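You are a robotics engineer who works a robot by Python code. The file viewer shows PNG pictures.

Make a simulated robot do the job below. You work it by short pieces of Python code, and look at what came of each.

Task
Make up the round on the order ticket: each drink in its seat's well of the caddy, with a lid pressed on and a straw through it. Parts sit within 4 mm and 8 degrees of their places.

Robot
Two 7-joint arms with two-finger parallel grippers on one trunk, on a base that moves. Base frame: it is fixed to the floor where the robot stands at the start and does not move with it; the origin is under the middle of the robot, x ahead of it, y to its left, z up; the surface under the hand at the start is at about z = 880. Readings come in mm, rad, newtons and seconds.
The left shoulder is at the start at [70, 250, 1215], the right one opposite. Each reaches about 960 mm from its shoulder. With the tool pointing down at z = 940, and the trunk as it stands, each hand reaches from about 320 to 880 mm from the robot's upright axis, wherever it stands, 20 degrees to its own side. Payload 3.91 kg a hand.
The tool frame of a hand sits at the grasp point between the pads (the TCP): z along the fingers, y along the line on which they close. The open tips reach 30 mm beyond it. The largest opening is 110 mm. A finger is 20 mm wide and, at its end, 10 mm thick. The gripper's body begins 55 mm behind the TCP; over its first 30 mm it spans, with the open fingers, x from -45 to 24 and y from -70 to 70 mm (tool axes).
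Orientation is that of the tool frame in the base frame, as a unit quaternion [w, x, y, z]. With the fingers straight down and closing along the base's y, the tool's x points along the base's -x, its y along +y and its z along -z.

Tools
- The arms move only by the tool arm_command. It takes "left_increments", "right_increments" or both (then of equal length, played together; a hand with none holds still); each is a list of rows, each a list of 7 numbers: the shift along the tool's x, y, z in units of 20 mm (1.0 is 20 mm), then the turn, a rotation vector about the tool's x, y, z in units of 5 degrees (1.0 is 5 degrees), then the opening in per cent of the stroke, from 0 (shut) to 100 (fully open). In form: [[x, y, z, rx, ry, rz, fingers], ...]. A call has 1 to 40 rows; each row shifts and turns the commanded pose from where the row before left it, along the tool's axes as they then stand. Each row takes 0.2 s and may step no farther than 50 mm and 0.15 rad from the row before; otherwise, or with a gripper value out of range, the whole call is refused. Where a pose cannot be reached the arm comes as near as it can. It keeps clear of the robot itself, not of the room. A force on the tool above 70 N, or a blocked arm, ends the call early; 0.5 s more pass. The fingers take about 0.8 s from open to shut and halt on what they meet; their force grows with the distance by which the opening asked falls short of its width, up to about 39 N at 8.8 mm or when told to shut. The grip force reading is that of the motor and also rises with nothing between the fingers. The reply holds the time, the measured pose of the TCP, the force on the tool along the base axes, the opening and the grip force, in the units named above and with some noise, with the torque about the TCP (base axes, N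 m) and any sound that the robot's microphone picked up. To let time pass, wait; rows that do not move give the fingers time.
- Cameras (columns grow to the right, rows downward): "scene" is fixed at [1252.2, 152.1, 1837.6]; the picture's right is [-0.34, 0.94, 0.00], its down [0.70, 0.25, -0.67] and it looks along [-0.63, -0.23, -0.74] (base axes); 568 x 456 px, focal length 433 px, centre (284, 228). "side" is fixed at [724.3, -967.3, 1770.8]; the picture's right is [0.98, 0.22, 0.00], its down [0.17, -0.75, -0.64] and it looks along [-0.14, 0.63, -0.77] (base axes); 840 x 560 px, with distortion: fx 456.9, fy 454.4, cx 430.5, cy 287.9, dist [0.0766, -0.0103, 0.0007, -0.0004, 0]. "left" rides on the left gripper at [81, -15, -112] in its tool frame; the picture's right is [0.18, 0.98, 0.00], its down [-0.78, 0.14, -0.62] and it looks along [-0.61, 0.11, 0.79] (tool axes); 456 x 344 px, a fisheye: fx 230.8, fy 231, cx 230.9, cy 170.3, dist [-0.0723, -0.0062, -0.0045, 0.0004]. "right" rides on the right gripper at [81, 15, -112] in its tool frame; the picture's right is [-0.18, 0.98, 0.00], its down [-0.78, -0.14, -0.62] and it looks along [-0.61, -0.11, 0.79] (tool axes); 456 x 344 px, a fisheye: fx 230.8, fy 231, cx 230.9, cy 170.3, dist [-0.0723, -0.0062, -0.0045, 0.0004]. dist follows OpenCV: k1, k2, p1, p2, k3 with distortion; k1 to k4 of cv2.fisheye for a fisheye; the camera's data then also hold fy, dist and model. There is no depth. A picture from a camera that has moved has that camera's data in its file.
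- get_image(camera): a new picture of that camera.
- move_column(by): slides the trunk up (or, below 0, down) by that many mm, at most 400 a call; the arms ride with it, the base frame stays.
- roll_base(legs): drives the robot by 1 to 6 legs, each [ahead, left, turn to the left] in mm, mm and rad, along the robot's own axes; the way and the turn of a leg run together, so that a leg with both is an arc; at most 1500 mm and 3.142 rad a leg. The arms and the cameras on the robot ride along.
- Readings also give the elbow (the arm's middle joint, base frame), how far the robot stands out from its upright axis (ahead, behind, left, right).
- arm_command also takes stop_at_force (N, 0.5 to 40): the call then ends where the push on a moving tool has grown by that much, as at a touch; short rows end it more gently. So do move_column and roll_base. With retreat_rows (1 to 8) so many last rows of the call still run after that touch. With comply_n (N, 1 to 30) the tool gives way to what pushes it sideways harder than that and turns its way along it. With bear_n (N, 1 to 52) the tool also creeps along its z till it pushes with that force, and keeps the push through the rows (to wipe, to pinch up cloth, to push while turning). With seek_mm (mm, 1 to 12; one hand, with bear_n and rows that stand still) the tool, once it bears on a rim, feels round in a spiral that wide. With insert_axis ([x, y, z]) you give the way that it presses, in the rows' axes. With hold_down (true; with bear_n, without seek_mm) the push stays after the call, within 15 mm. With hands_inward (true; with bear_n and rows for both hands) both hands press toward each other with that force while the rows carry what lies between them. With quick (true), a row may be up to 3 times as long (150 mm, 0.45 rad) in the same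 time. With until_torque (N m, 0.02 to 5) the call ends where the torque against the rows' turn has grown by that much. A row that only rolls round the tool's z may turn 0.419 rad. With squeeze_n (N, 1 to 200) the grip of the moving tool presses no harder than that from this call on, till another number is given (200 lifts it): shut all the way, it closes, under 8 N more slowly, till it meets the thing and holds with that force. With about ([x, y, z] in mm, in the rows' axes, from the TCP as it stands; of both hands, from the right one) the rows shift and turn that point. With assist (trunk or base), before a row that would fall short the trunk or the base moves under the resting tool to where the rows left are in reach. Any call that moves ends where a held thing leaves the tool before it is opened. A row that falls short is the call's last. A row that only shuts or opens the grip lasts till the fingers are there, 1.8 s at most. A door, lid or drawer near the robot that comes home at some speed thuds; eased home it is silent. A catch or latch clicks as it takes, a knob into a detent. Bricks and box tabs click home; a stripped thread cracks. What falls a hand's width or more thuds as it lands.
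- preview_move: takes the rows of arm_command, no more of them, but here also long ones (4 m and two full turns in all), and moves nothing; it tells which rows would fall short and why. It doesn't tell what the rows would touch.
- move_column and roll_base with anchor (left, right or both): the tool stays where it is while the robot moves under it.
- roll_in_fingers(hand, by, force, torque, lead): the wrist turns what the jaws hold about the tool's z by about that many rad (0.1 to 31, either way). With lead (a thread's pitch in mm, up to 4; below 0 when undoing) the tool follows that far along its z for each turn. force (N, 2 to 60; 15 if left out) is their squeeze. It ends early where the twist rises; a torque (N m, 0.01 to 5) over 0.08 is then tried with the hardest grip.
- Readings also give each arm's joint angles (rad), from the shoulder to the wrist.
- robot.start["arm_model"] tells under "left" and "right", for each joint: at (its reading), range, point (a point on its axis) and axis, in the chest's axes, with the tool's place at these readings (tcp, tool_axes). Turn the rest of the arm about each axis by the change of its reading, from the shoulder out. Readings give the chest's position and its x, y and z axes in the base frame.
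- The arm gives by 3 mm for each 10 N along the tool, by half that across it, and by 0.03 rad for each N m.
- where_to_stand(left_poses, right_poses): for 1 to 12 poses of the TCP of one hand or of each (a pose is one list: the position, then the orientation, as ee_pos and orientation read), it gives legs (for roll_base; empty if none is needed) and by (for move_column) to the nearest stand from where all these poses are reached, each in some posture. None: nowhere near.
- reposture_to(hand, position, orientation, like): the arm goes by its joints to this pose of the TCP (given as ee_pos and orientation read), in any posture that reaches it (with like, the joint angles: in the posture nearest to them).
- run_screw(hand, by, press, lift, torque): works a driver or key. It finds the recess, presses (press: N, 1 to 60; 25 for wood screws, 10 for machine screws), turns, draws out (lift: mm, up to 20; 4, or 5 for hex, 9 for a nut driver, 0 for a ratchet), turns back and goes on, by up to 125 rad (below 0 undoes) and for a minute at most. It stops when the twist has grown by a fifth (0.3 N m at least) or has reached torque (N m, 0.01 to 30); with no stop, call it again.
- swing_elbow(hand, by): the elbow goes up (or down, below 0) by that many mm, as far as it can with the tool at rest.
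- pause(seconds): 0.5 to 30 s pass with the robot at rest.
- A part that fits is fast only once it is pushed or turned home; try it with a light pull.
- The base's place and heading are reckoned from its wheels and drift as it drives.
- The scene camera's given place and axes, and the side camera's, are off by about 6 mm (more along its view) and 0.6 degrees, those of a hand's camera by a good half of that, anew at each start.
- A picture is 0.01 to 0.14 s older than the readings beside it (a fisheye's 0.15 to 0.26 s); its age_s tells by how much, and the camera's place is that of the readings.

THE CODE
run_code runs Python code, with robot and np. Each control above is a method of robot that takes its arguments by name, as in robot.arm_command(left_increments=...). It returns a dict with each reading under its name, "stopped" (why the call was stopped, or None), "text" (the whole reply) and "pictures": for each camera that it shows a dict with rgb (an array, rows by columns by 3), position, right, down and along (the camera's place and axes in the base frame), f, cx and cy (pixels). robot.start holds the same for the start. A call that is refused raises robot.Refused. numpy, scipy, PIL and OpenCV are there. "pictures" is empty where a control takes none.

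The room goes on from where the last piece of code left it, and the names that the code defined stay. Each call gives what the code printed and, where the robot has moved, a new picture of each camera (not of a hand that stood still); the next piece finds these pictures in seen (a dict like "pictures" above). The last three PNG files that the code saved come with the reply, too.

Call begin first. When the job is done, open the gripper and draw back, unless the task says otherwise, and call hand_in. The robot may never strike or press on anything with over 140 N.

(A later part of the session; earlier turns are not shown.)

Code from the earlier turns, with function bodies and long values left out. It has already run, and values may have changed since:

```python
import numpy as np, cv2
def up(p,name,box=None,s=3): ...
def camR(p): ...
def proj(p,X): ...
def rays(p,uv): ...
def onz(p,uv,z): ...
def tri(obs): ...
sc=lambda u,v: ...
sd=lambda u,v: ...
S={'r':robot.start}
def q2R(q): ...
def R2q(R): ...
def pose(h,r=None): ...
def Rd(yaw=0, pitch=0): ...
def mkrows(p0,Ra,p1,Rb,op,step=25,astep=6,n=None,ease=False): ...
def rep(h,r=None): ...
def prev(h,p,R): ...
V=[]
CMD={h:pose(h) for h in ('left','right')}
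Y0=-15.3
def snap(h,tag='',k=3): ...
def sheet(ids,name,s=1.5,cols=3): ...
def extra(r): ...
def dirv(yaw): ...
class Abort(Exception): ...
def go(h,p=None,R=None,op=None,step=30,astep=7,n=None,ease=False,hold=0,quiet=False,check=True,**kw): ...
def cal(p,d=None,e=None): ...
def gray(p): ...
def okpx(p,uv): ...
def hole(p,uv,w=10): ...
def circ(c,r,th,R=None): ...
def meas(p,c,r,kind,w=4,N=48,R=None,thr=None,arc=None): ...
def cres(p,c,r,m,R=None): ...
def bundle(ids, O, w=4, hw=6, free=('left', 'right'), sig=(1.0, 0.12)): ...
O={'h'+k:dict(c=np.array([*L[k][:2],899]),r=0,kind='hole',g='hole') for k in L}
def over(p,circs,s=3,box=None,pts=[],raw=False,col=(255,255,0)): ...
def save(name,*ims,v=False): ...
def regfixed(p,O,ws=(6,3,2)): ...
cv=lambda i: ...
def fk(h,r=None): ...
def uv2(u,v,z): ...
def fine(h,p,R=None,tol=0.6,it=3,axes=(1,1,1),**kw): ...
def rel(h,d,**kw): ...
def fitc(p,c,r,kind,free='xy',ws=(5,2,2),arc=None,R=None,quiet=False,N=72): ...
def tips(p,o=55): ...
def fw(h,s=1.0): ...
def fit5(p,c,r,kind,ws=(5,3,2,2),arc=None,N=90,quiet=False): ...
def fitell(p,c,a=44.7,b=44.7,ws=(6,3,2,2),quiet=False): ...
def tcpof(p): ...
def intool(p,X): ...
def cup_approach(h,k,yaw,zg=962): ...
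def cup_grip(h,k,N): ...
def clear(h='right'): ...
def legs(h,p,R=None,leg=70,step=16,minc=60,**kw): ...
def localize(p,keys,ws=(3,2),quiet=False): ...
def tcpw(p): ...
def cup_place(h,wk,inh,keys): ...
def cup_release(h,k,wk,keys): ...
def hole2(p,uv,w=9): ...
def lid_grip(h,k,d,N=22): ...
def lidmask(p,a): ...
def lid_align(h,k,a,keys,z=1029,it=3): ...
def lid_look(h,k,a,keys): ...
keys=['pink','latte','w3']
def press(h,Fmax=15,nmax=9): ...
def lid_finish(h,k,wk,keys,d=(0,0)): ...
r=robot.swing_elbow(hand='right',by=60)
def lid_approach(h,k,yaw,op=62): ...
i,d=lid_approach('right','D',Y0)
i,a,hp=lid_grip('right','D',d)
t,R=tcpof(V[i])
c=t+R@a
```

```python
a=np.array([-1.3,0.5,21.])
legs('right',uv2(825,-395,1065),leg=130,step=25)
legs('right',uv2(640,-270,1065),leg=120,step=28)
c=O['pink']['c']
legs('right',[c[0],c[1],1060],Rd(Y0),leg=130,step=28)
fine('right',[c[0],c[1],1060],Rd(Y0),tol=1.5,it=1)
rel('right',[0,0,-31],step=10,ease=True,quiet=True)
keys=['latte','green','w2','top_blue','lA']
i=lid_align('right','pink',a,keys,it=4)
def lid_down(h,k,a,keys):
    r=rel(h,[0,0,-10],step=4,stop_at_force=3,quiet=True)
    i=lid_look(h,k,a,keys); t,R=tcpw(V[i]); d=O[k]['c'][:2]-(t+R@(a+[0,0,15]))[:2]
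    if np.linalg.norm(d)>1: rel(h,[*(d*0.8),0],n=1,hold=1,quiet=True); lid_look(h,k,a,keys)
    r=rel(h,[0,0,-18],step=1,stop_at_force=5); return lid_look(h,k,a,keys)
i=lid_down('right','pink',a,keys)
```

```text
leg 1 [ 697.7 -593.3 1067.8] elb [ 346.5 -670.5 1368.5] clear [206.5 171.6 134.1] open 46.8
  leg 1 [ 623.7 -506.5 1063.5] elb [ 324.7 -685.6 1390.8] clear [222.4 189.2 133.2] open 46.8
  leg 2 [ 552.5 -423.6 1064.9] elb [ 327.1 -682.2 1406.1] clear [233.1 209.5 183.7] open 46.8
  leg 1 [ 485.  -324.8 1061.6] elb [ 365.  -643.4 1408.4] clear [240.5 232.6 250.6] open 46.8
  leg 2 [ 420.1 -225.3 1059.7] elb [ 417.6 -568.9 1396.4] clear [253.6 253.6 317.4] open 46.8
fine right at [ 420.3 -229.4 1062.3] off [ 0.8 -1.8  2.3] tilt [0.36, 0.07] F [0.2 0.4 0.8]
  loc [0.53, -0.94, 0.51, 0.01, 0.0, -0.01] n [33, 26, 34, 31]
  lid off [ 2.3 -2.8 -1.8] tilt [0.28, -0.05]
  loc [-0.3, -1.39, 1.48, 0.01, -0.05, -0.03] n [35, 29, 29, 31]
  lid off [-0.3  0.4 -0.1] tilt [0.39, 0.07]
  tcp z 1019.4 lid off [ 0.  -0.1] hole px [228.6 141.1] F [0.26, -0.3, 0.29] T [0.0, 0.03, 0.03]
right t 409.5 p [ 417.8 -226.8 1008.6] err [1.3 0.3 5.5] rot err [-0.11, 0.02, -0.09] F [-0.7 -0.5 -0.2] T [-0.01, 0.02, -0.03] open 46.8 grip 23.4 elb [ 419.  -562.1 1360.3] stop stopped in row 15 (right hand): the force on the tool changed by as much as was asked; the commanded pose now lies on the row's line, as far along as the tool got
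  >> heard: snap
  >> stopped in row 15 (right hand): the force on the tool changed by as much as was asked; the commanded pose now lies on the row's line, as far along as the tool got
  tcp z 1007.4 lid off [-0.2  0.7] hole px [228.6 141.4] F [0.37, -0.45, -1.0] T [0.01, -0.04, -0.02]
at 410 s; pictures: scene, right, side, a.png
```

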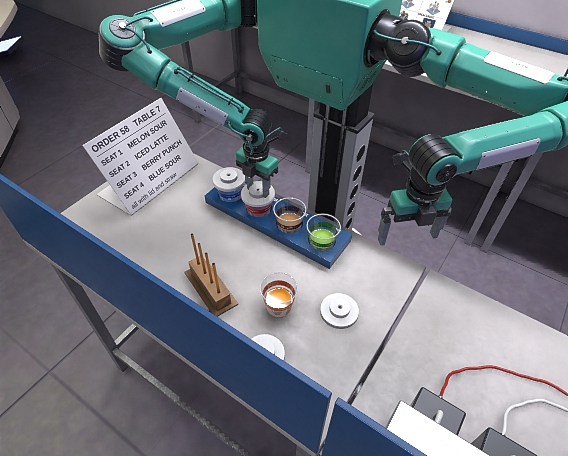

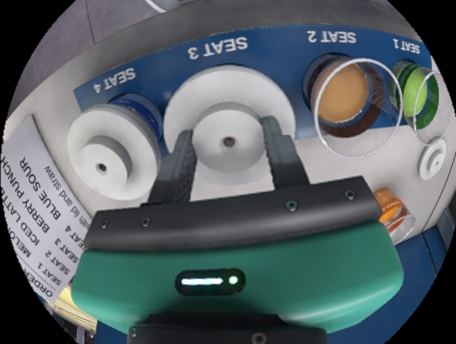

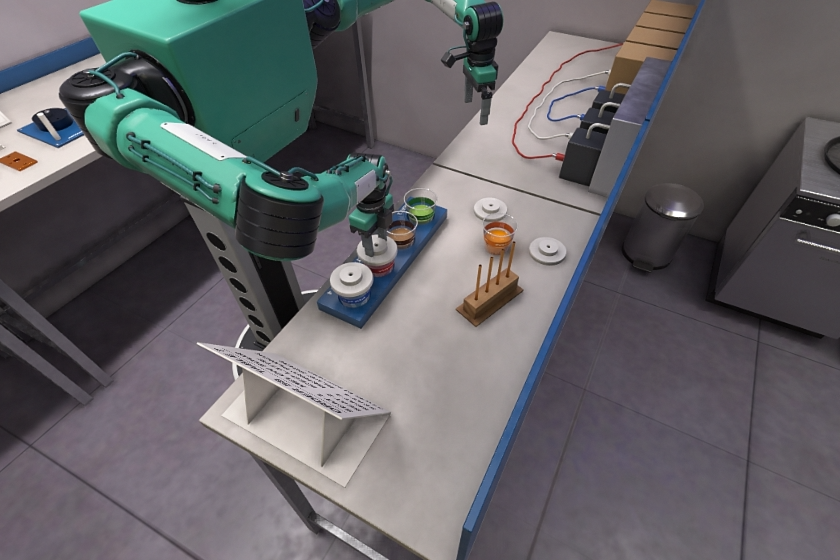

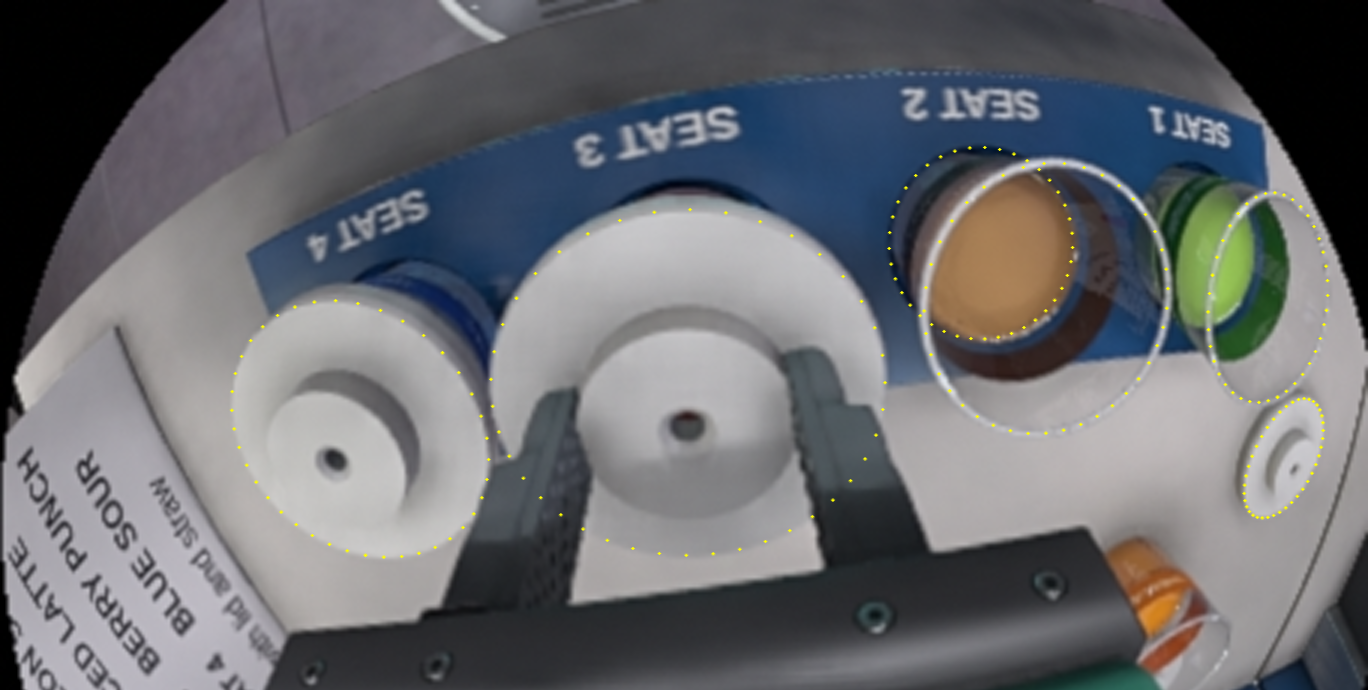

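```python
def lid_test(h,k,wk,a,keys):
    press(h); lid_look(h,k,a,keys)
    rel(h,[0,0,5],n=3,hold=2,quiet=True)
    rel(h,[0,0,8],step=1,hold=2,stop_at_force=5)
    i=lid_look(h,k,a,keys); r=robot.pause(seconds=3); print('hanging load',r[h+'_mean force'])
    t,R=tcpw(V[i]); d=O[wk]['c'][:2]-(t+R@(a+[0,0,15]))[:2]; print('to centre',d)
    return d,r[h+'_mean force'][2]
d,F=lid_test('right','pink','w3',a,keys)
if F>-0.8: raise Abort('no load')
i=lid_finish('right','pink','w3',keys,d*0.8)
save('a.png',over(V[i],[(O['top_pink']['c'],48.1),(O['top_pink']['c']+[0,0,12],25)],3,(0,0,456,230)))
```

```text
z [ 417.9 -226.8 1008.5] F [ 0.7 -0.8  3.6] []
  z [ 417.9 -226.7 1008.5] F [ 0.5 -1.   5. ] []
  z [ 417.9 -226.7 1008.5] F [-0.4 -2.   7.6] []
  z [ 417.8 -226.7 1008.5] F [ 0.7 -1.9  9.7] []
  z [ 418.  -226.8 1008.5] F [-1.1 -0.7 12.4] []
  z [ 418.  -226.8 1008.4] F [-1.7 -0.9 15.3] []
  tcp z 1007.3 lid off [0.  0.7] hole px [228.6 141.3] F [-1.34, -0.24, 15.26] T [-0.01, 0.08, 0.02]
right t 420.2 p [ 417.5 -227.3 1015.9] err [-0.3 -0.5  0.3] rot err [-0.11, 0.02, -0.11] F [ 0.3  0.  -1. ] T [0.02, -0.03, 0.02] open 46.8 grip 22.9 elb [ 417.  -563.9 1363. ] stop None
  tcp z 1014.9 lid off [1.  0.2] hole px [228.6 141.3] F [0.08, 0.06, -1.5] T [-0.03, -0.01, -0.01]
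hanging load [0.08, 0.0, -1.28]
to centre [-1.6  1.4]
right t 427.3 p [ 416.1 -225.3 1007.9] err [-0.4  0.4  4.3] rot err [-0.11, 0.02, -0.11] F [-0.4 -0.2 -0.6] T [0.0, 0.0, -0.02] open 46.8 grip 22.7 elb [ 420.6 -563.  1360.9] stop stopped in row 10 (right hand): the force on the tool changed by as much as was asked; the commanded pose now lies on the row's line, as far along as the tool got
  >> stopped in row 10 (right hand): the force on the tool changed by as much as was asked; the commanded pose now lies on the row's line, as far along as the tool got
[1.58, -0.53, 2.31]
  loc [1.54, 0.06, 1.92, -0.03, 0.03, 0.02] n [37, 35, 30, 37]
  fit [ 417.2 -225.9  979.4   48.1] n 60 res 0.26
  hole [ 418.5 -226.5  986.8] off well [-0.3 -0.5]
at 433 s; pictures: scene, right, side, a.png
```

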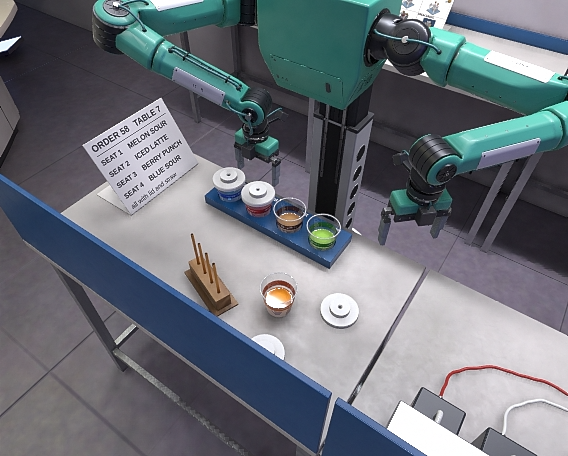

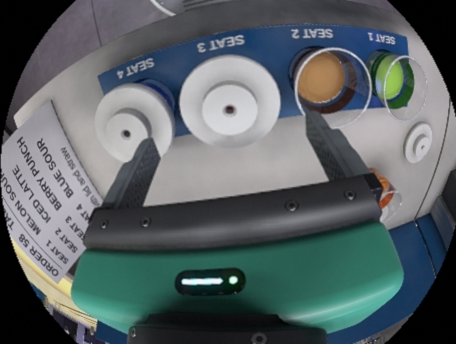

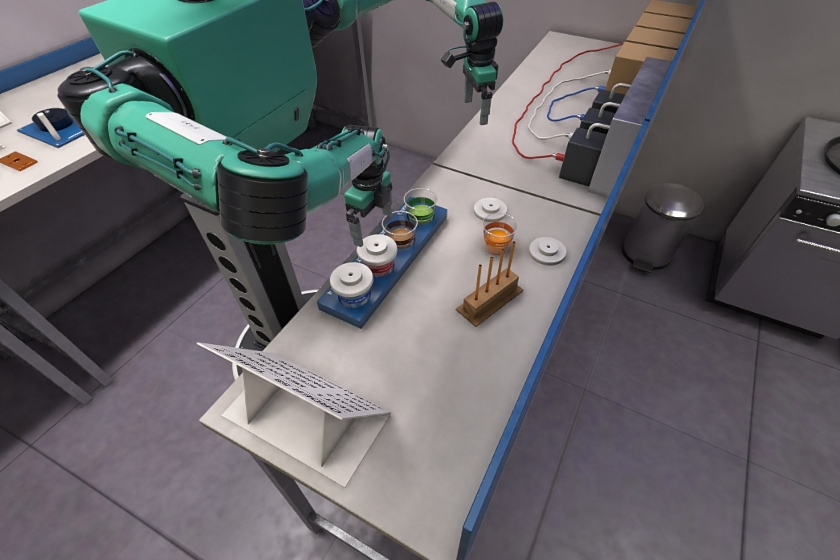

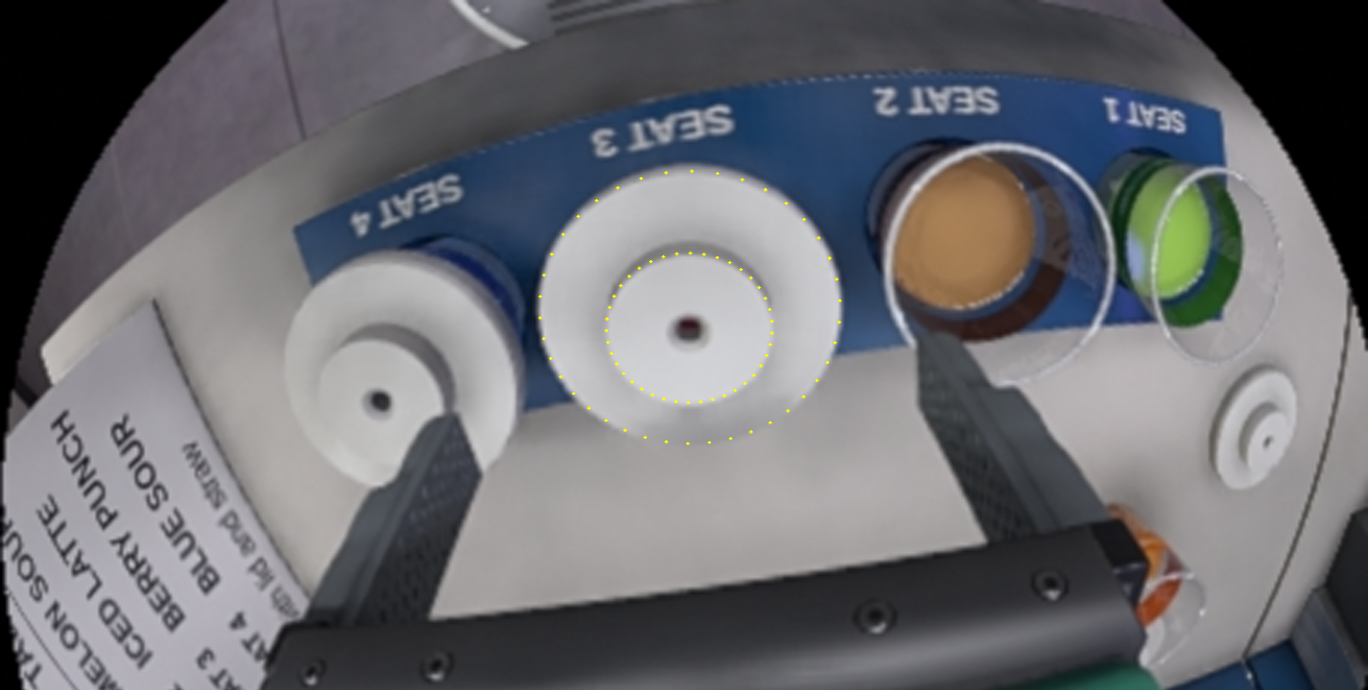

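```python
rel('right',[0,0,50],quiet=True); legs('right',[540,-420,1150],leg=130,step=30)
c=O['lB']['c']
r=robot.swing_elbow(hand='left',by=60); S['r']=r; rep('left')
go('left',[c[0],c[1],1100],Rd(Y0))
i,d=lid_approach('left','B',Y0); print(fk('left'))
i,a,hp=lid_grip('left','B',d)
t,R=tcpof(V[i]); c=t+R@a; print('tilt',np.degrees(R[:2,2]).round(2).tolist())
save('a.png',over(V[i],[(c-[0,0,10.2],48.1),(c+[0,0,1.8],25),(c+[0,0,1.8],6.2)],4,(120,20,340,220),col=(255,0,255)))
```

```text
leg 1 [ 477.4 -323.9 1135. ] elb [ 350.  -657.7 1429.3] clear [254.6 263.8 285.5] open 110.0
  leg 2 [ 540.5 -421.2 1148.9] elb [ 305.9 -694.8 1427.9] clear [249.5 254.  224.8] open 110.0
left t 440.3 p [ 577.7  198.7 1148.8] err [-2.3 -1.3 -1.2] rot err [-0.03, 0.11, 0.0] F [-0.7 -0.5 -1. ] T [0.02, -0.02, 0.0] open 109.5 grip 0.0 elb [ 322.9  470.6 1359.5] stop None
left t 443.3 p [ 831.6  -44.9 1101.9] err [-2.6 -0.5  1.9] rot err [0.21, -0.14, 0.13] F [0.2 0.3 0.2] T [0.01, -0.01, -0.02] open 109.5 grip 0.0 elb [ 554.5  206.  1251.9] stop None
fine left at [ 833.2  -43.5 1000.9] off [-1.   0.9  0.9] tilt [0.31, -0.27] F [-0.4 -0.2  0.2]
  fit [833.7 -44.6 891.3  48.1] n 72 res 0.18
  hole [832.4 -44.8 901.5]
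offset [ 0.4 -1.1]
left t 450.9 p [833.9 -43.5 927.1] err [-1.6 -0.2 -0.7] rot err [0.18, -0.37, -0.19] F [-0.2 -0.1 -1. ] T [0.03, 0.0, -0.06] open 68.6 grip 0.1 elb [ 543.7  187.  1182.6] stop None
  hole [833.6 -45.  901.5] offset [-0.8 -0.1]
[[ 173.3   19.6 1353.7]
 [ 193.4   92.5 1353.7]
 [ 296.3  125.7 1301.6]
 [ 543.3  184.6 1182. ]
 [ 642.4  121.6 1156.6]
 [ 829.4  -42.7 1120.7]
 [ 830.   -42.7 1065.7]
 [ 831.6  -42.7  930.7]]
left t 454.9 p [833.7 -45.7 920.9] err [-1.  -2.3  5.1] rot err [0.18, -0.37, -0.19] F [0.8 0.1 0.9] T [-0.05, 0.03, -0.02] open 68.6 grip 0.3 elb [ 540.3  183.4 1181.8] stop stopped in row 11 (left hand): the force on the tool changed by as much as was asked; the commanded pose now lies on the row's line, as far along as the tool got
  >> stopped in row 11 (left hand): the force on the tool changed by as much as was asked; the commanded pose now lies on the row's line, as far along as the tool got
z 921.8 [0.32, -0.22, -0.38]
left t 458.0 p [834.8 -44.6 921.6] err [ 1.1  1.1 -0.1] rot err [0.05, 0.34, -0.11] F [-0.1 -0.1  0. ] T [0.0, 0.01, 0.04] open 50.6 grip 19.0 elb [ 541.6  182.1 1179.6] stop None
hole px [230.7 140.3] in tool [ 0.9 -0.5 20.2]
left t 462.1 p [834.1 -44.2 946.3] err [ 0.4  1.5 -0.4] rot err [0.05, 0.34, -0.11] F [ 0.5  0.9 -0.1] T [-0.02, 0.01, 0.05] open 50.6 grip 19.4 elb [ 544.8  188.8 1192. ] stop None
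hole px [230.8 140.4]
tilt [0.25, 0.12]
at 462 s; pictures: scene, right, left, side, a.png
```

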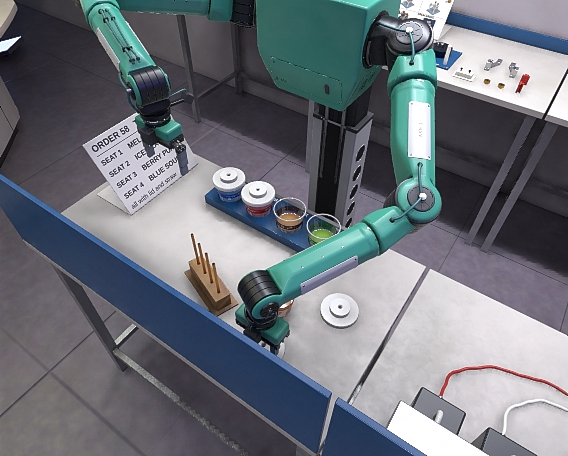

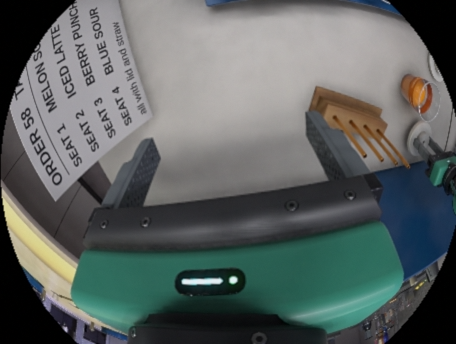

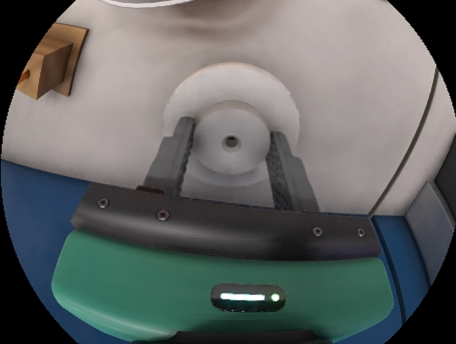

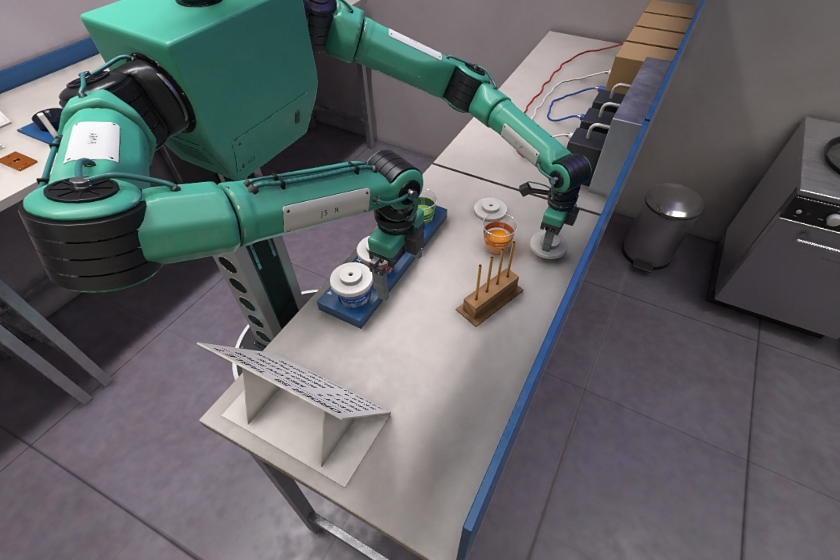

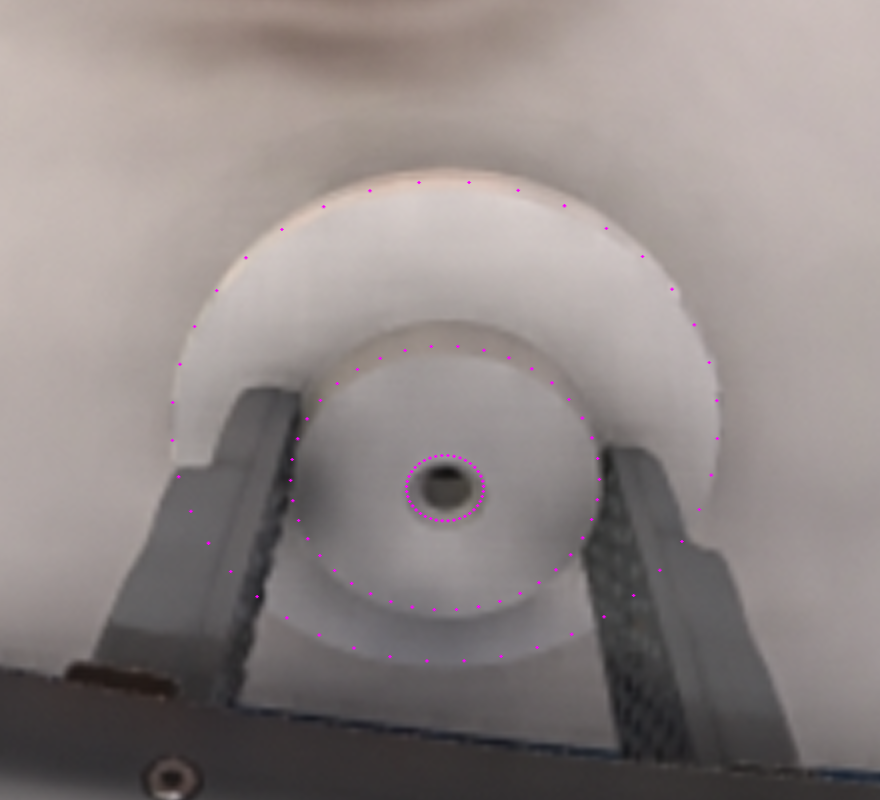

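```python
a=np.array([0.1,-0.5,20.2])
rel('left',[0,0,120],step=25,ease=True,quiet=True)
go('left',uv2(620,130,1065),step=28,ease=True)
c=O['latte']['c']
go('left',[c[0],c[1],1060],Rd(Y0),step=28,ease=True); print(S['r']['left_joint angles'])
fine('left',[c[0],c[1],1060],Rd(Y0),tol=1.5,it=1)
rel('left',[0,0,-31],step=10,ease=True,quiet=True)
keys=['green','w1','top_blue','top_pink','lA']
i=lid_align('left','latte',a,keys,it=4)
i=lid_down('left','latte',a,keys)
```

```text
left t 466.8 p [ 632.2  -30.8 1068.4] err [-0.5  0.8  3.4] rot err [0.05, 0.34, -0.11] F [-1.1  0.9 -0.1] T [-0.01, 0.04, 0.02] open 50.6 grip 18.7 elb [ 497.3  315.7 1218. ] stop None
left t 469.7 p [ 447.5 -120.8 1065.1] err [ 0.6 -1.5  5.1] rot err [0.03, 0.23, 0.01] F [-0.3  0.   0.6] T [0.01, 0.01, 0.02] open 50.6 grip 19.3 elb [ 528.1  235.1 1193.6] stop None
[1.03, 0.654, -1.344, 2.327, -1.962, 1.77, -1.553]
fine left at [ 447.2 -118.2 1058.8] off [ 0.3  1.1 -1.2] tilt [-0.24, -0.08] F [ 0.1  1.  -0.6]
  loc [0.87, -1.44, 0.82, 0.02, 0.03, -0.01] n [31, 15, 26, 33, 15]
  lid off [ 0.1  0.8 -4.5] tilt [-0.12, -0.03]
  loc [-0.58, -1.42, 0.73, 0.02, -0.03, 0.0] n [32, 19, 26, 33, 15]
  lid off [-0.8  1.5 -0.2] tilt [-0.16, -0.03]
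  loc [0.48, -1.13, 0.84, 0.01, -0.01, 0.01] n [32, 14, 27, 33, 15]
  lid off [-0.2 -1.2 -0.5] tilt [-0.2, 0.03]
  loc [1.14, -1.08, 1.08, 0.0, 0.02, 0.03] n [32, 14, 26, 34, 15]
  lid off [ 0.2  0.5 -0.3] tilt [-0.19, -0.01]
  tcp z 1018.3 lid off [-0.2 -0.3] hole px [231.4 140.7] F [-0.35, 0.32, 0.01] T [0.0, 0.02, -0.02]
left t 483.8 p [ 447.7 -118.8 1008.1] err [0.6 0.2 7. ] rot err [0.08, 0.57, 0.02] F [ 0.4 -0.1 -0.8] T [-0.02, 0.05, 0.01] open 50.6 grip 19.2 elb [ 512.   244.7 1169.8] stop stopped in row 15 (left hand): the force on the tool changed by as much as was asked; the commanded pose now lies on the row's line, as far along as the tool got
  >> heard: snap
  >> stopped in row 15 (left hand): the force on the tool changed by as much as was asked; the commanded pose now lies on the row's line, as far along as the tool got
  tcp z 1006.6 lid off [-0.3  0.1] hole px [231.3 141.3] F [-0.9, -0.28, -0.2] T [-0.01, 0.02, 0.0]
at 485 s; pictures: scene, left, side, a.png
```

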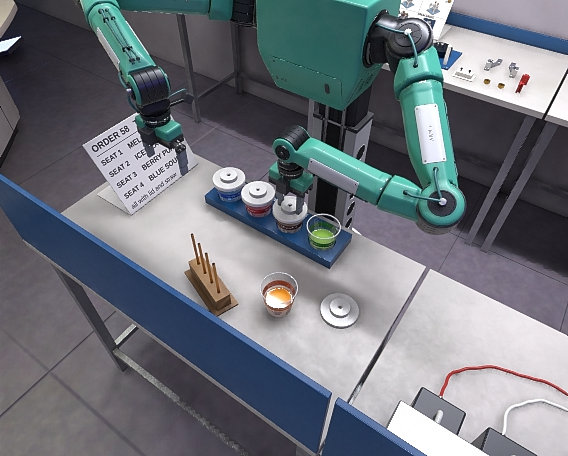

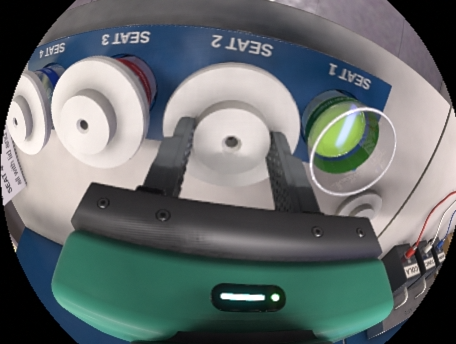

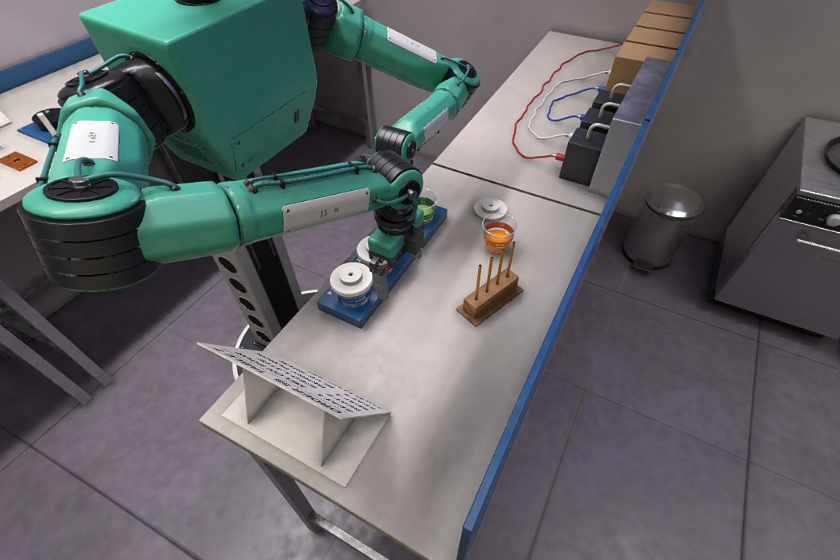

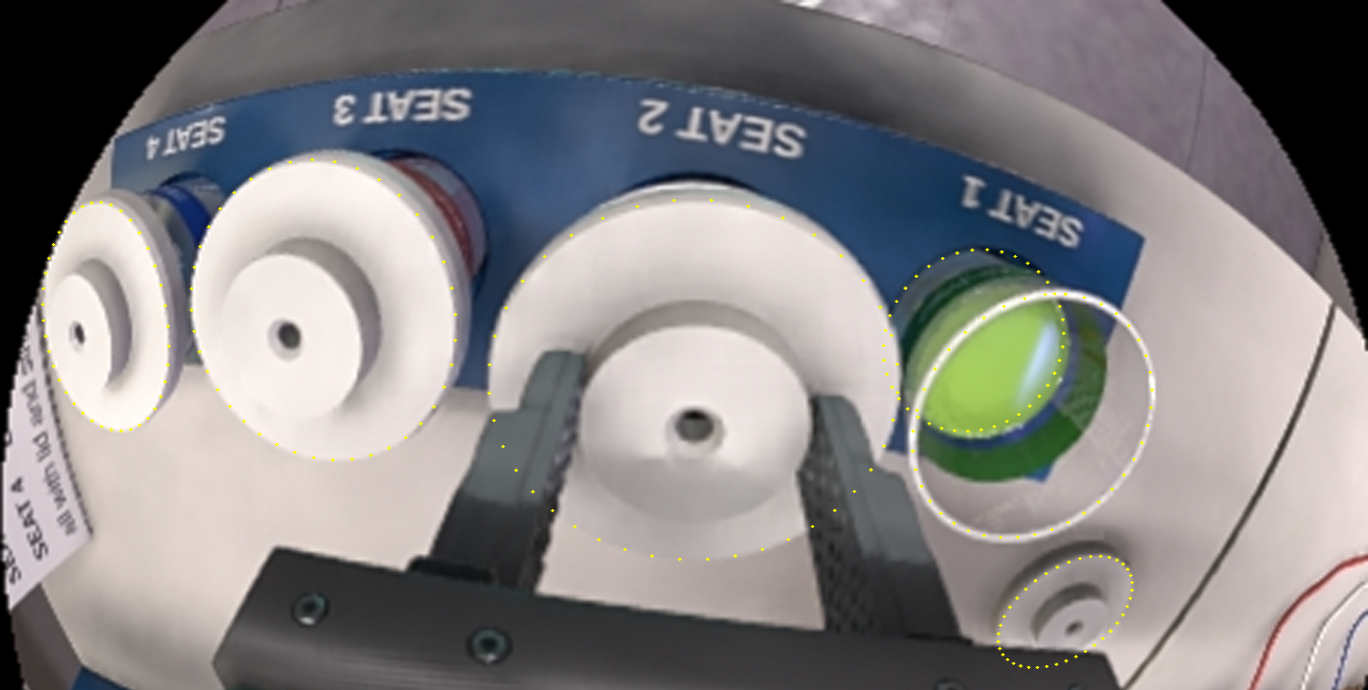

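```python
d,F=lid_test('left','latte','w2',a,keys)
if F>-0.8: raise Abort('no load')
i=lid_finish('left','latte','w2',keys,d*0.8)
x=fitc(V[i],O['green']['c'],44.7,'ridge'); O['green']['c']=(O['green']['c']+x[:3])/2
save('b.png',over(V[i],[(O['top_latte']['c'],48.1),(O['top_latte']['c']+[0,0,12],25)],3,(0,0,456,230)))
c=O['lA']['c']
go('left',[c[0],c[1],1070],Rd(Y0))
i,d=lid_approach('left','A',Y0)
i,a,hp=lid_grip('left','A',d)
t,R=tcpof(V[i]); c=t+R@a; print('tilt',np.degrees(R[:2,2]).round(2).tolist())
save('a.png',over(V[i],[(c-[0,0,10.2],48.1),(c+[0,0,1.8],25),(c+[0,0,1.8],6.2)],4,(120,20,340,220),col=(255,0,255)))
```

```text
z [ 447.7 -119.6 1008.1] F [-1.4  0.1  2.5] []
  z [ 447.2 -119.5 1007.9] F [-1.8 -0.1  4.3] []
  z [ 446.8 -118.7 1008.3] F [-1.4 -0.7  6.9] []
  z [ 446.8 -118.7 1008.3] F [-0.6  0.3 10.1] []
  z [ 446.8 -119.  1008.3] F [-1.   1.9 10.1] []
  z [ 447.  -118.8 1008.3] F [-2.1  0.5 12.5] []
left t 491.1 p [ 447.1 -118.8 1008.3] err [-0.6  0.   7.2] rot err [-0.02, -0.11, -0.0] F [-2.2  0.9 15.8] T [0.09, 0.08, 0.0] open 50.6 grip 19.5 elb [ 512.3  242.4 1167.4] stop None
Traceback (most recent call last):
  File "code45", line 3, in lid_test
    press(h); lid_look(h,k,a,keys)
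    ~~~~~^^^
  File "code39", line 4, in press
    r=rel(h,[0,0,-1],n=1,hold=3,quiet=True); F=np.array(r[h+'_mean force']); print('  z',pose(h)[0],'F',F,[l for l in r['text'].split('\n') if 'heard' in l])
  File "code17", line 12, in rel
    def rel(h,d,**kw): return go(h,CMD[h][0]+np.array(d,float),**kw)
                              ~~^^^^^^^^^^^^^^^^^^^^^^^^^^^^^^^^^^^^
  File "code9", line 19, in go
    if not kw.get('stop_at_force') and not kw.get('bear_n'): raise Abort('stopped or far')
                                                             ^^^^^^^^^^^^^^^^^^^^^^^^^^^^^
Abort: stopped or far
at 491 s; pictures: scene, side
```

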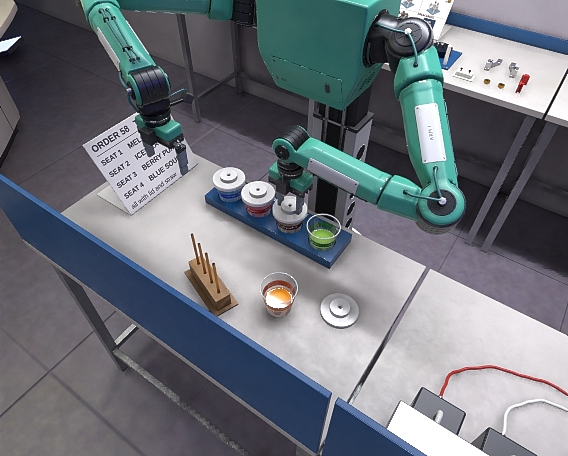

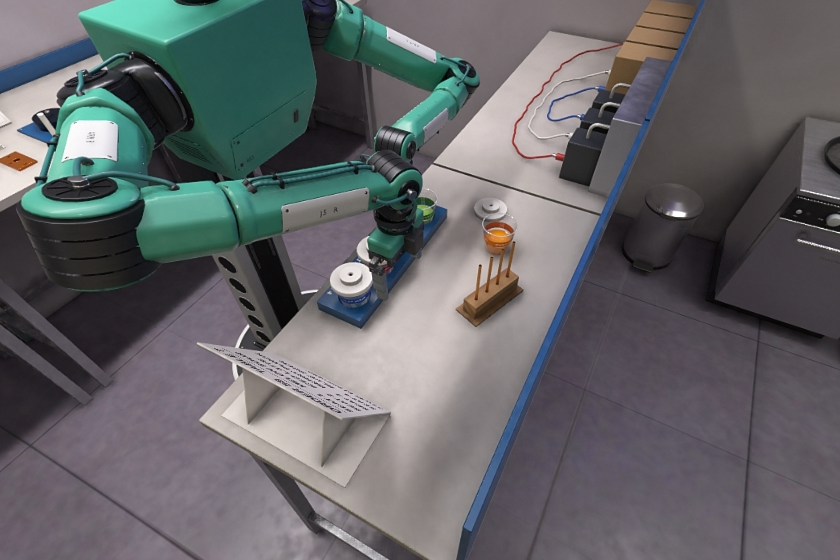

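```python
CMD['left']=(CMD['left'][0]-[0,0,7.2],CMD['left'][1])
def press(h,Fmax=14,nmax=9):
    for k in range(nmax):
        r=rel(h,[0,0,-1],n=1,hold=3,quiet=True); F=np.array(r[h+'_mean force']); print('  z',pose(h)[0],'F',F,[l for l in r['text'].split('\n') if 'heard' in l])
        if F[2]>Fmax or pose(h)[0][2]-CMD[h][0][2]>5.7: return k+1
def lid_pull(h,k,wk,a,keys):
    rel(h,[0,0,6],n=3,hold=2,quiet=True)
    rel(h,[0,0,8],step=1,hold=2,stop_at_force=5)
    i=lid_look(h,k,a,keys); r=robot.pause(seconds=3); print('hanging load',r[h+'_mean force'])
    t,R=tcpw(V[i]); d=O[wk]['c'][:2]-(t+R@(a+[0,0,15]))[:2]; print('to centre',d)
    return d,r[h+'_mean force'][2]
d,F=lid_pull('left','latte','w2',a,keys)
if F>-0.8: raise Abort('no load')
i=lid_finish('left','latte','w2',keys,d*0.8)
x=fitc(V[i],O['green']['c'],44.7,'ridge'); O['green']['c']=(O['green']['c']+x[:3])/2
save('b.png',over(V[i],[(O['top_latte']['c'],48.1),(O['top_latte']['c']+[0,0,12],25)],3,(0,0,456,230)))
c=O['lA']['c']
go('left',[c[0],c[1],1070],Rd(Y0))
i,d=lid_approach('left','A',Y0)
i,a,hp=lid_grip('left','A',d)
t,R=tcpof(V[i]); c=t+R@a; print('tilt',np.degrees(R[:2,2]).round(2).tolist())
save('a.png',over(V[i],[(c-[0,0,10.2],48.1),(c+[0,0,1.8],25),(c+[0,0,1.8],6.2)],4,(120,20,340,220),col=(255,0,255)))
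```

```text
left t 494.4 p [ 447.8 -120.3 1015.6] err [ 0.7 -1.5  0.5] rot err [0.0, 0.0, 0.0] F [ 0.4 -0.6 -1.9] T [0.02, 0.03, -0.01] open 50.6 grip 19.7 elb [ 512.9  243.5 1172. ] stop None
  tcp z 1014.1 lid off [ 0.  -0.2] hole px [231.4 140.9] F [0.21, -0.07, -1.33] T [-0.03, 0.02, 0.0]
hanging load [-0.01, -0.09, -1.28]
to centre [-0.4 -0.1]
left t 501.8 p [ 446.1 -118.9 1008.4] err [-0.7 -0.   5.3] rot err [0.0, 0.0, 0.0] F [-0.1 -0.3 -0.6] T [0.0, 0.02, -0.01] open 50.6 grip 19.6 elb [ 510.1  243.6 1168.9] stop stopped in row 12 (left hand): the force on the tool changed by as much as was asked; the commanded pose now lies on the row's line, as far along as the tool got
  >> stopped in row 12 (left hand): the force on the tool changed by as much as was asked; the commanded pose now lies on the row's line, as far along as the tool got
[0.17, -0.93, 2.47]
  loc [0.54, -0.26, 0.51, 0.0, -0.0, 0.01] n [38, 29, 38, 37]
  fit [ 444.2 -119.2  978.9   48.1] n 66 res 0.16
  hole [ 445.4 -119.2  986.8] off well [-1.1  0.4]
  fit [474.9 -12.  971.5  44.7] n 58 res 0.2
left t 510.2 p [ 659.9   92.5 1068. ] err [ 0.3  1.8 -2. ] rot err [-0.23, 0.03, 0.13] F [-0.2 -0.1 -0.5] T [0.02, 0.02, 0.0] open 110.1 grip 0.1 elb [ 442.9  396.6 1273.7] stop None
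fine left at [ 660.6   91.5 1000.1] off [1.  0.8 0.1] tilt [-0.02, -0.11] F [0.8 0.1 0.9]
  fit [660.   91.1 891.3  48.1] n 72 res 0.1
  hole [659.3  91.1 901.5]
offset [-1.6  0.4]
left t 516.9 p [659.   89.9 929.4] err [ 0.9 -1.5 -0.9] rot err [-0.14, -0.21, -0.08] F [-0.3 -0.6  0.3] T [0.0, 0.03, 0.01] open 67.7 grip 0.0 elb [ 441.4  377.3 1228.1] stop None
  hole [659.9  89.8 901.5] offset [ 0.6 -0.8]
left t 521.2 p [659.1  90.  921.7] err [ 0.3 -0.6  3.4] rot err [-0.26, -0.2, -0.08] F [0.3 0.5 0.8] T [-0.02, 0.03, 0.01] open 67.8 grip 0.1 elb [ 441.7  375.8 1222.8] stop stopped in row 11 (left hand): the force on the tool changed by as much as was asked; the commanded pose now lies on the row's line, as far along as the tool got
  >> stopped in row 11 (left hand): the force on the tool changed by as much as was asked; the commanded pose now lies on the row's line, as far along as the tool got
z 922.3 [-0.43, -0.61, -0.21]
left t 524.3 p [660.   89.2 922.5] err [ 0.9 -0.8  0. ] rot err [0.0, 0.0, 0.0] F [ 0.1 -0.5 -0.5] T [0.0, -0.05, 0.0] open 50.2 grip 18.9 elb [ 441.7  375.8 1222.8] stop None
hole px [230.6 140.9] in tool [-0.2 -0.5 21.2]
left t 528.6 p [658.3  90.7 945.4] err [-0.8  0.7 -2.1] rot err [0.0, 0.0, 0.0] F [ 0.1  0.4 -0.5] T [-0.01, 0.01, 0.02] open 50.2 grip 19.8 elb [ 442.8  380.2 1231.7] stop None
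hole px [230.3 140.3]
tilt [-0.0, -0.05]
at 529 s; pictures: scene, left, side, b.png, a.png
```

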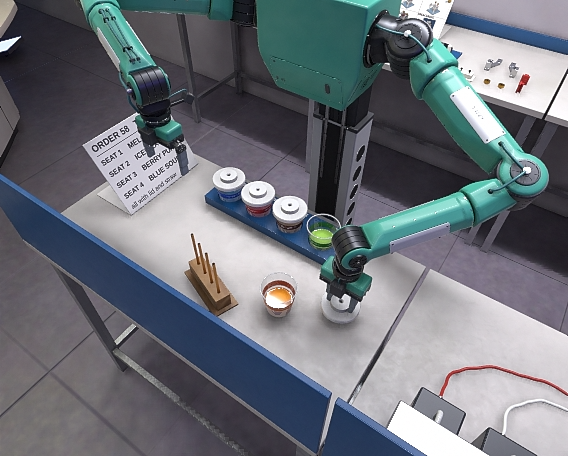

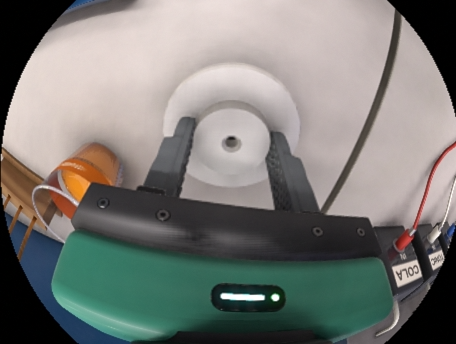

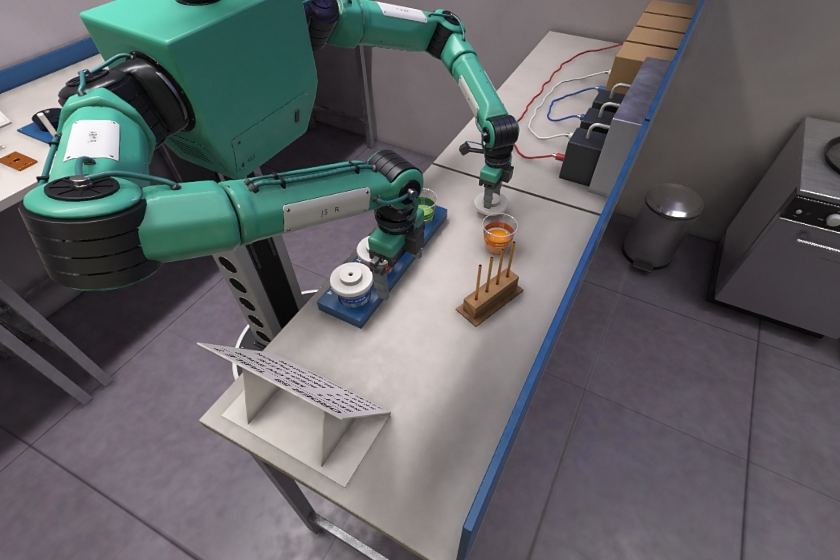

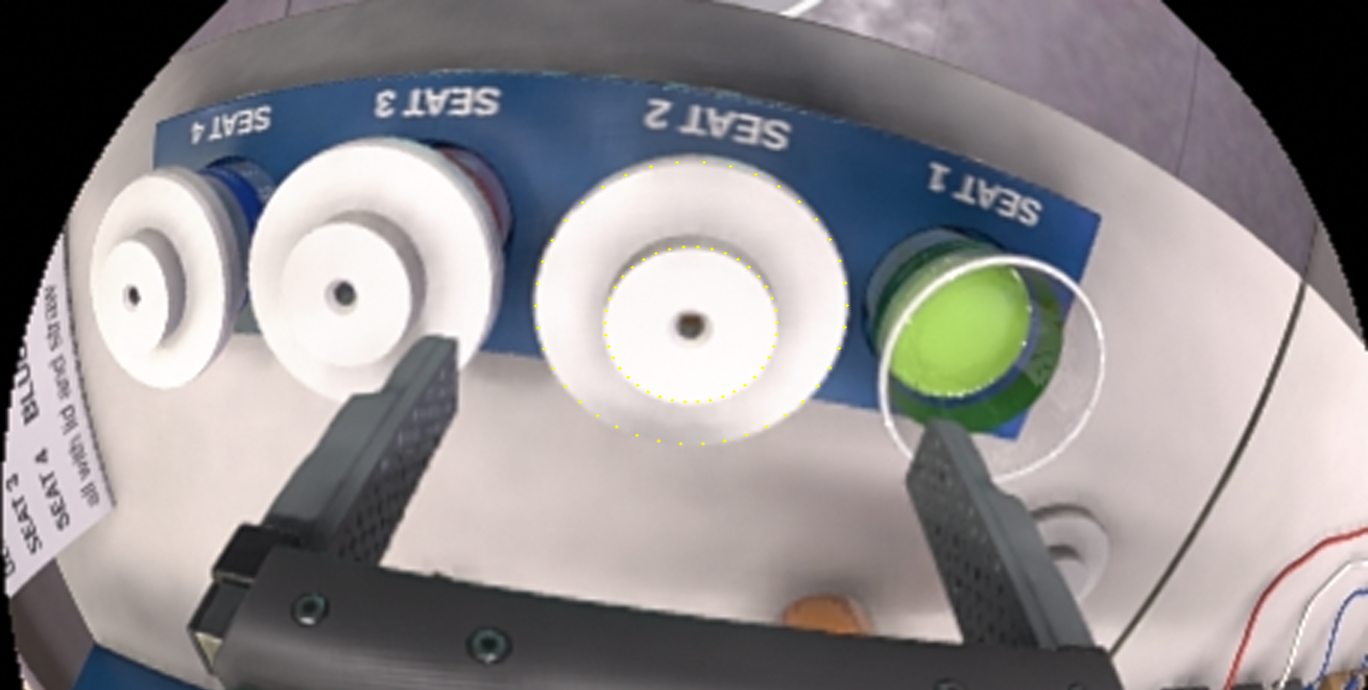

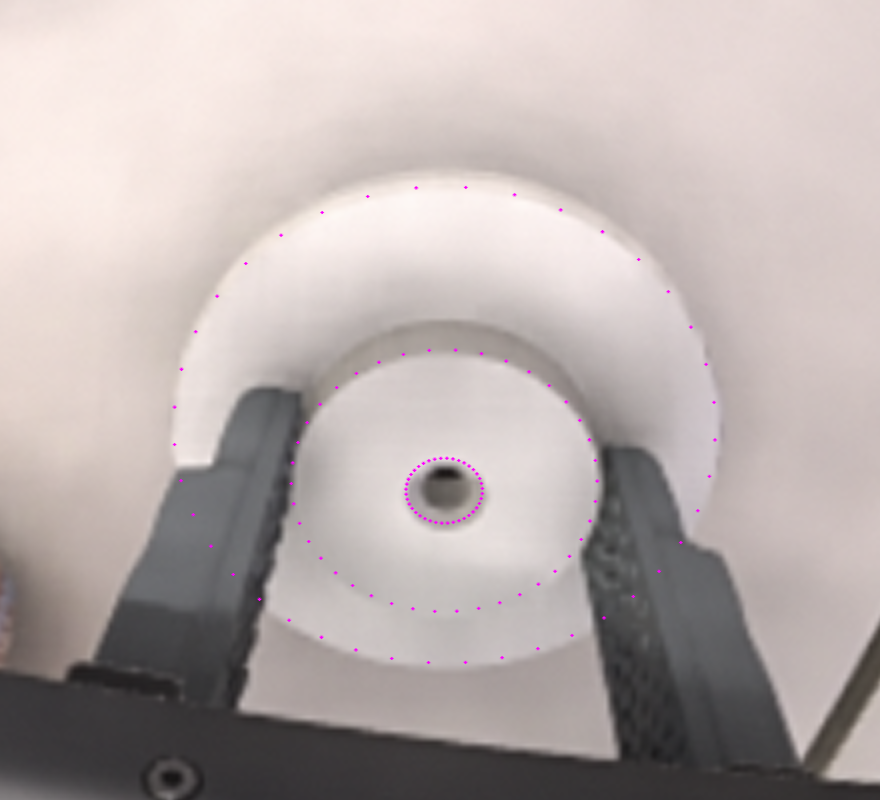

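```python
a=np.array([0.0,-0.5,20.2])
rel('left',[0,0,115],step=25,ease=True,quiet=True)
c=O['green']['c']
go('left',[c[0],c[1],1060],Rd(Y0),step=28,ease=True); print(S['r']['left_joint angles'])
fine('left',[c[0],c[1],1060],Rd(Y0),tol=1.5,it=1)
rel('left',[0,0,-29],step=10,ease=True,quiet=True)
keys=['top_latte','top_pink','orange','w1']
i=lid_align('left','green',a,keys,it=4)
i=lid_down('left','green',a,keys)
```

```text
left t 533.9 p [ 475.4  -11.9 1058.7] err [ 0.4  0.1 -1.3] rot err [0.08, -0.24, 0.13] F [0.5 0.  0. ] T [0.0, -0.01, -0.01] open 50.2 grip 19.0 elb [ 461.9  355.3 1232.2] stop None
[0.97, 1.016, -1.281, 2.409, -1.953, 1.642, -1.803]
fine left at [ 475.4  -11.9 1058.7] off [ 0.4  0.1 -1.3] tilt [0.24, 0.08] F [0.5 0.  0. ]
  loc [1.69, -1.07, 1.07, 0.02, 0.06, 0.03] n [33, 26]
  lid off [-0.5  1.6 -0.7] tilt [0.22, 0.12]
  loc [0.36, -0.03, 0.19, -0.0, 0.01, -0.0] n [33, 26]
  lid off [-0.5 -1.1 -0.5] tilt [0.2, 0.03]
  loc [0.92, -0.78, 0.71, 0.01, 0.03, 0.04] n [34, 26, 9]
  lid off [ 0.9  0.7 -0.1] tilt [0.27, 0.02]
  loc [-0.23, -1.22, -0.22, 0.02, -0.02, 0.05] n [34, 26, 9]
  lid off [ 0.7 -0.7  0.6] tilt [0.25, 0.1]
  tcp z 1020.4 lid off [-0.5 -0.9] hole px [231.2 140.8] F [0.06, 0.08, -0.22] T [0.01, -0.03, 0.01]
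left t 547.2 p [ 476.   -12.  1007.1] err [1.6 0.4 3.4] rot err [0.1, -0.13, 0.13] F [-0.3 -0.3 -0.5] T [-0.02, 0.04, 0.0] open 50.2 grip 19.6 elb [ 456.3  355.9 1212.4] stop stopped in row 16 (left hand): the force on the tool changed by as much as was asked; the commanded pose now lies on the row's line, as far along as the tool got
  >> heard: snap
  >> stopped in row 16 (left hand): the force on the tool changed by as much as was asked; the commanded pose now lies on the row's line, as far along as the tool got
  tcp z 1006.6 lid off [-0.6 -0.7] hole px [231.5 141.9] F [0.29, -0.41, -0.94] T [-0.03, -0.02, 0.0]
at 548 s; pictures: scene, left, side, a.png
```

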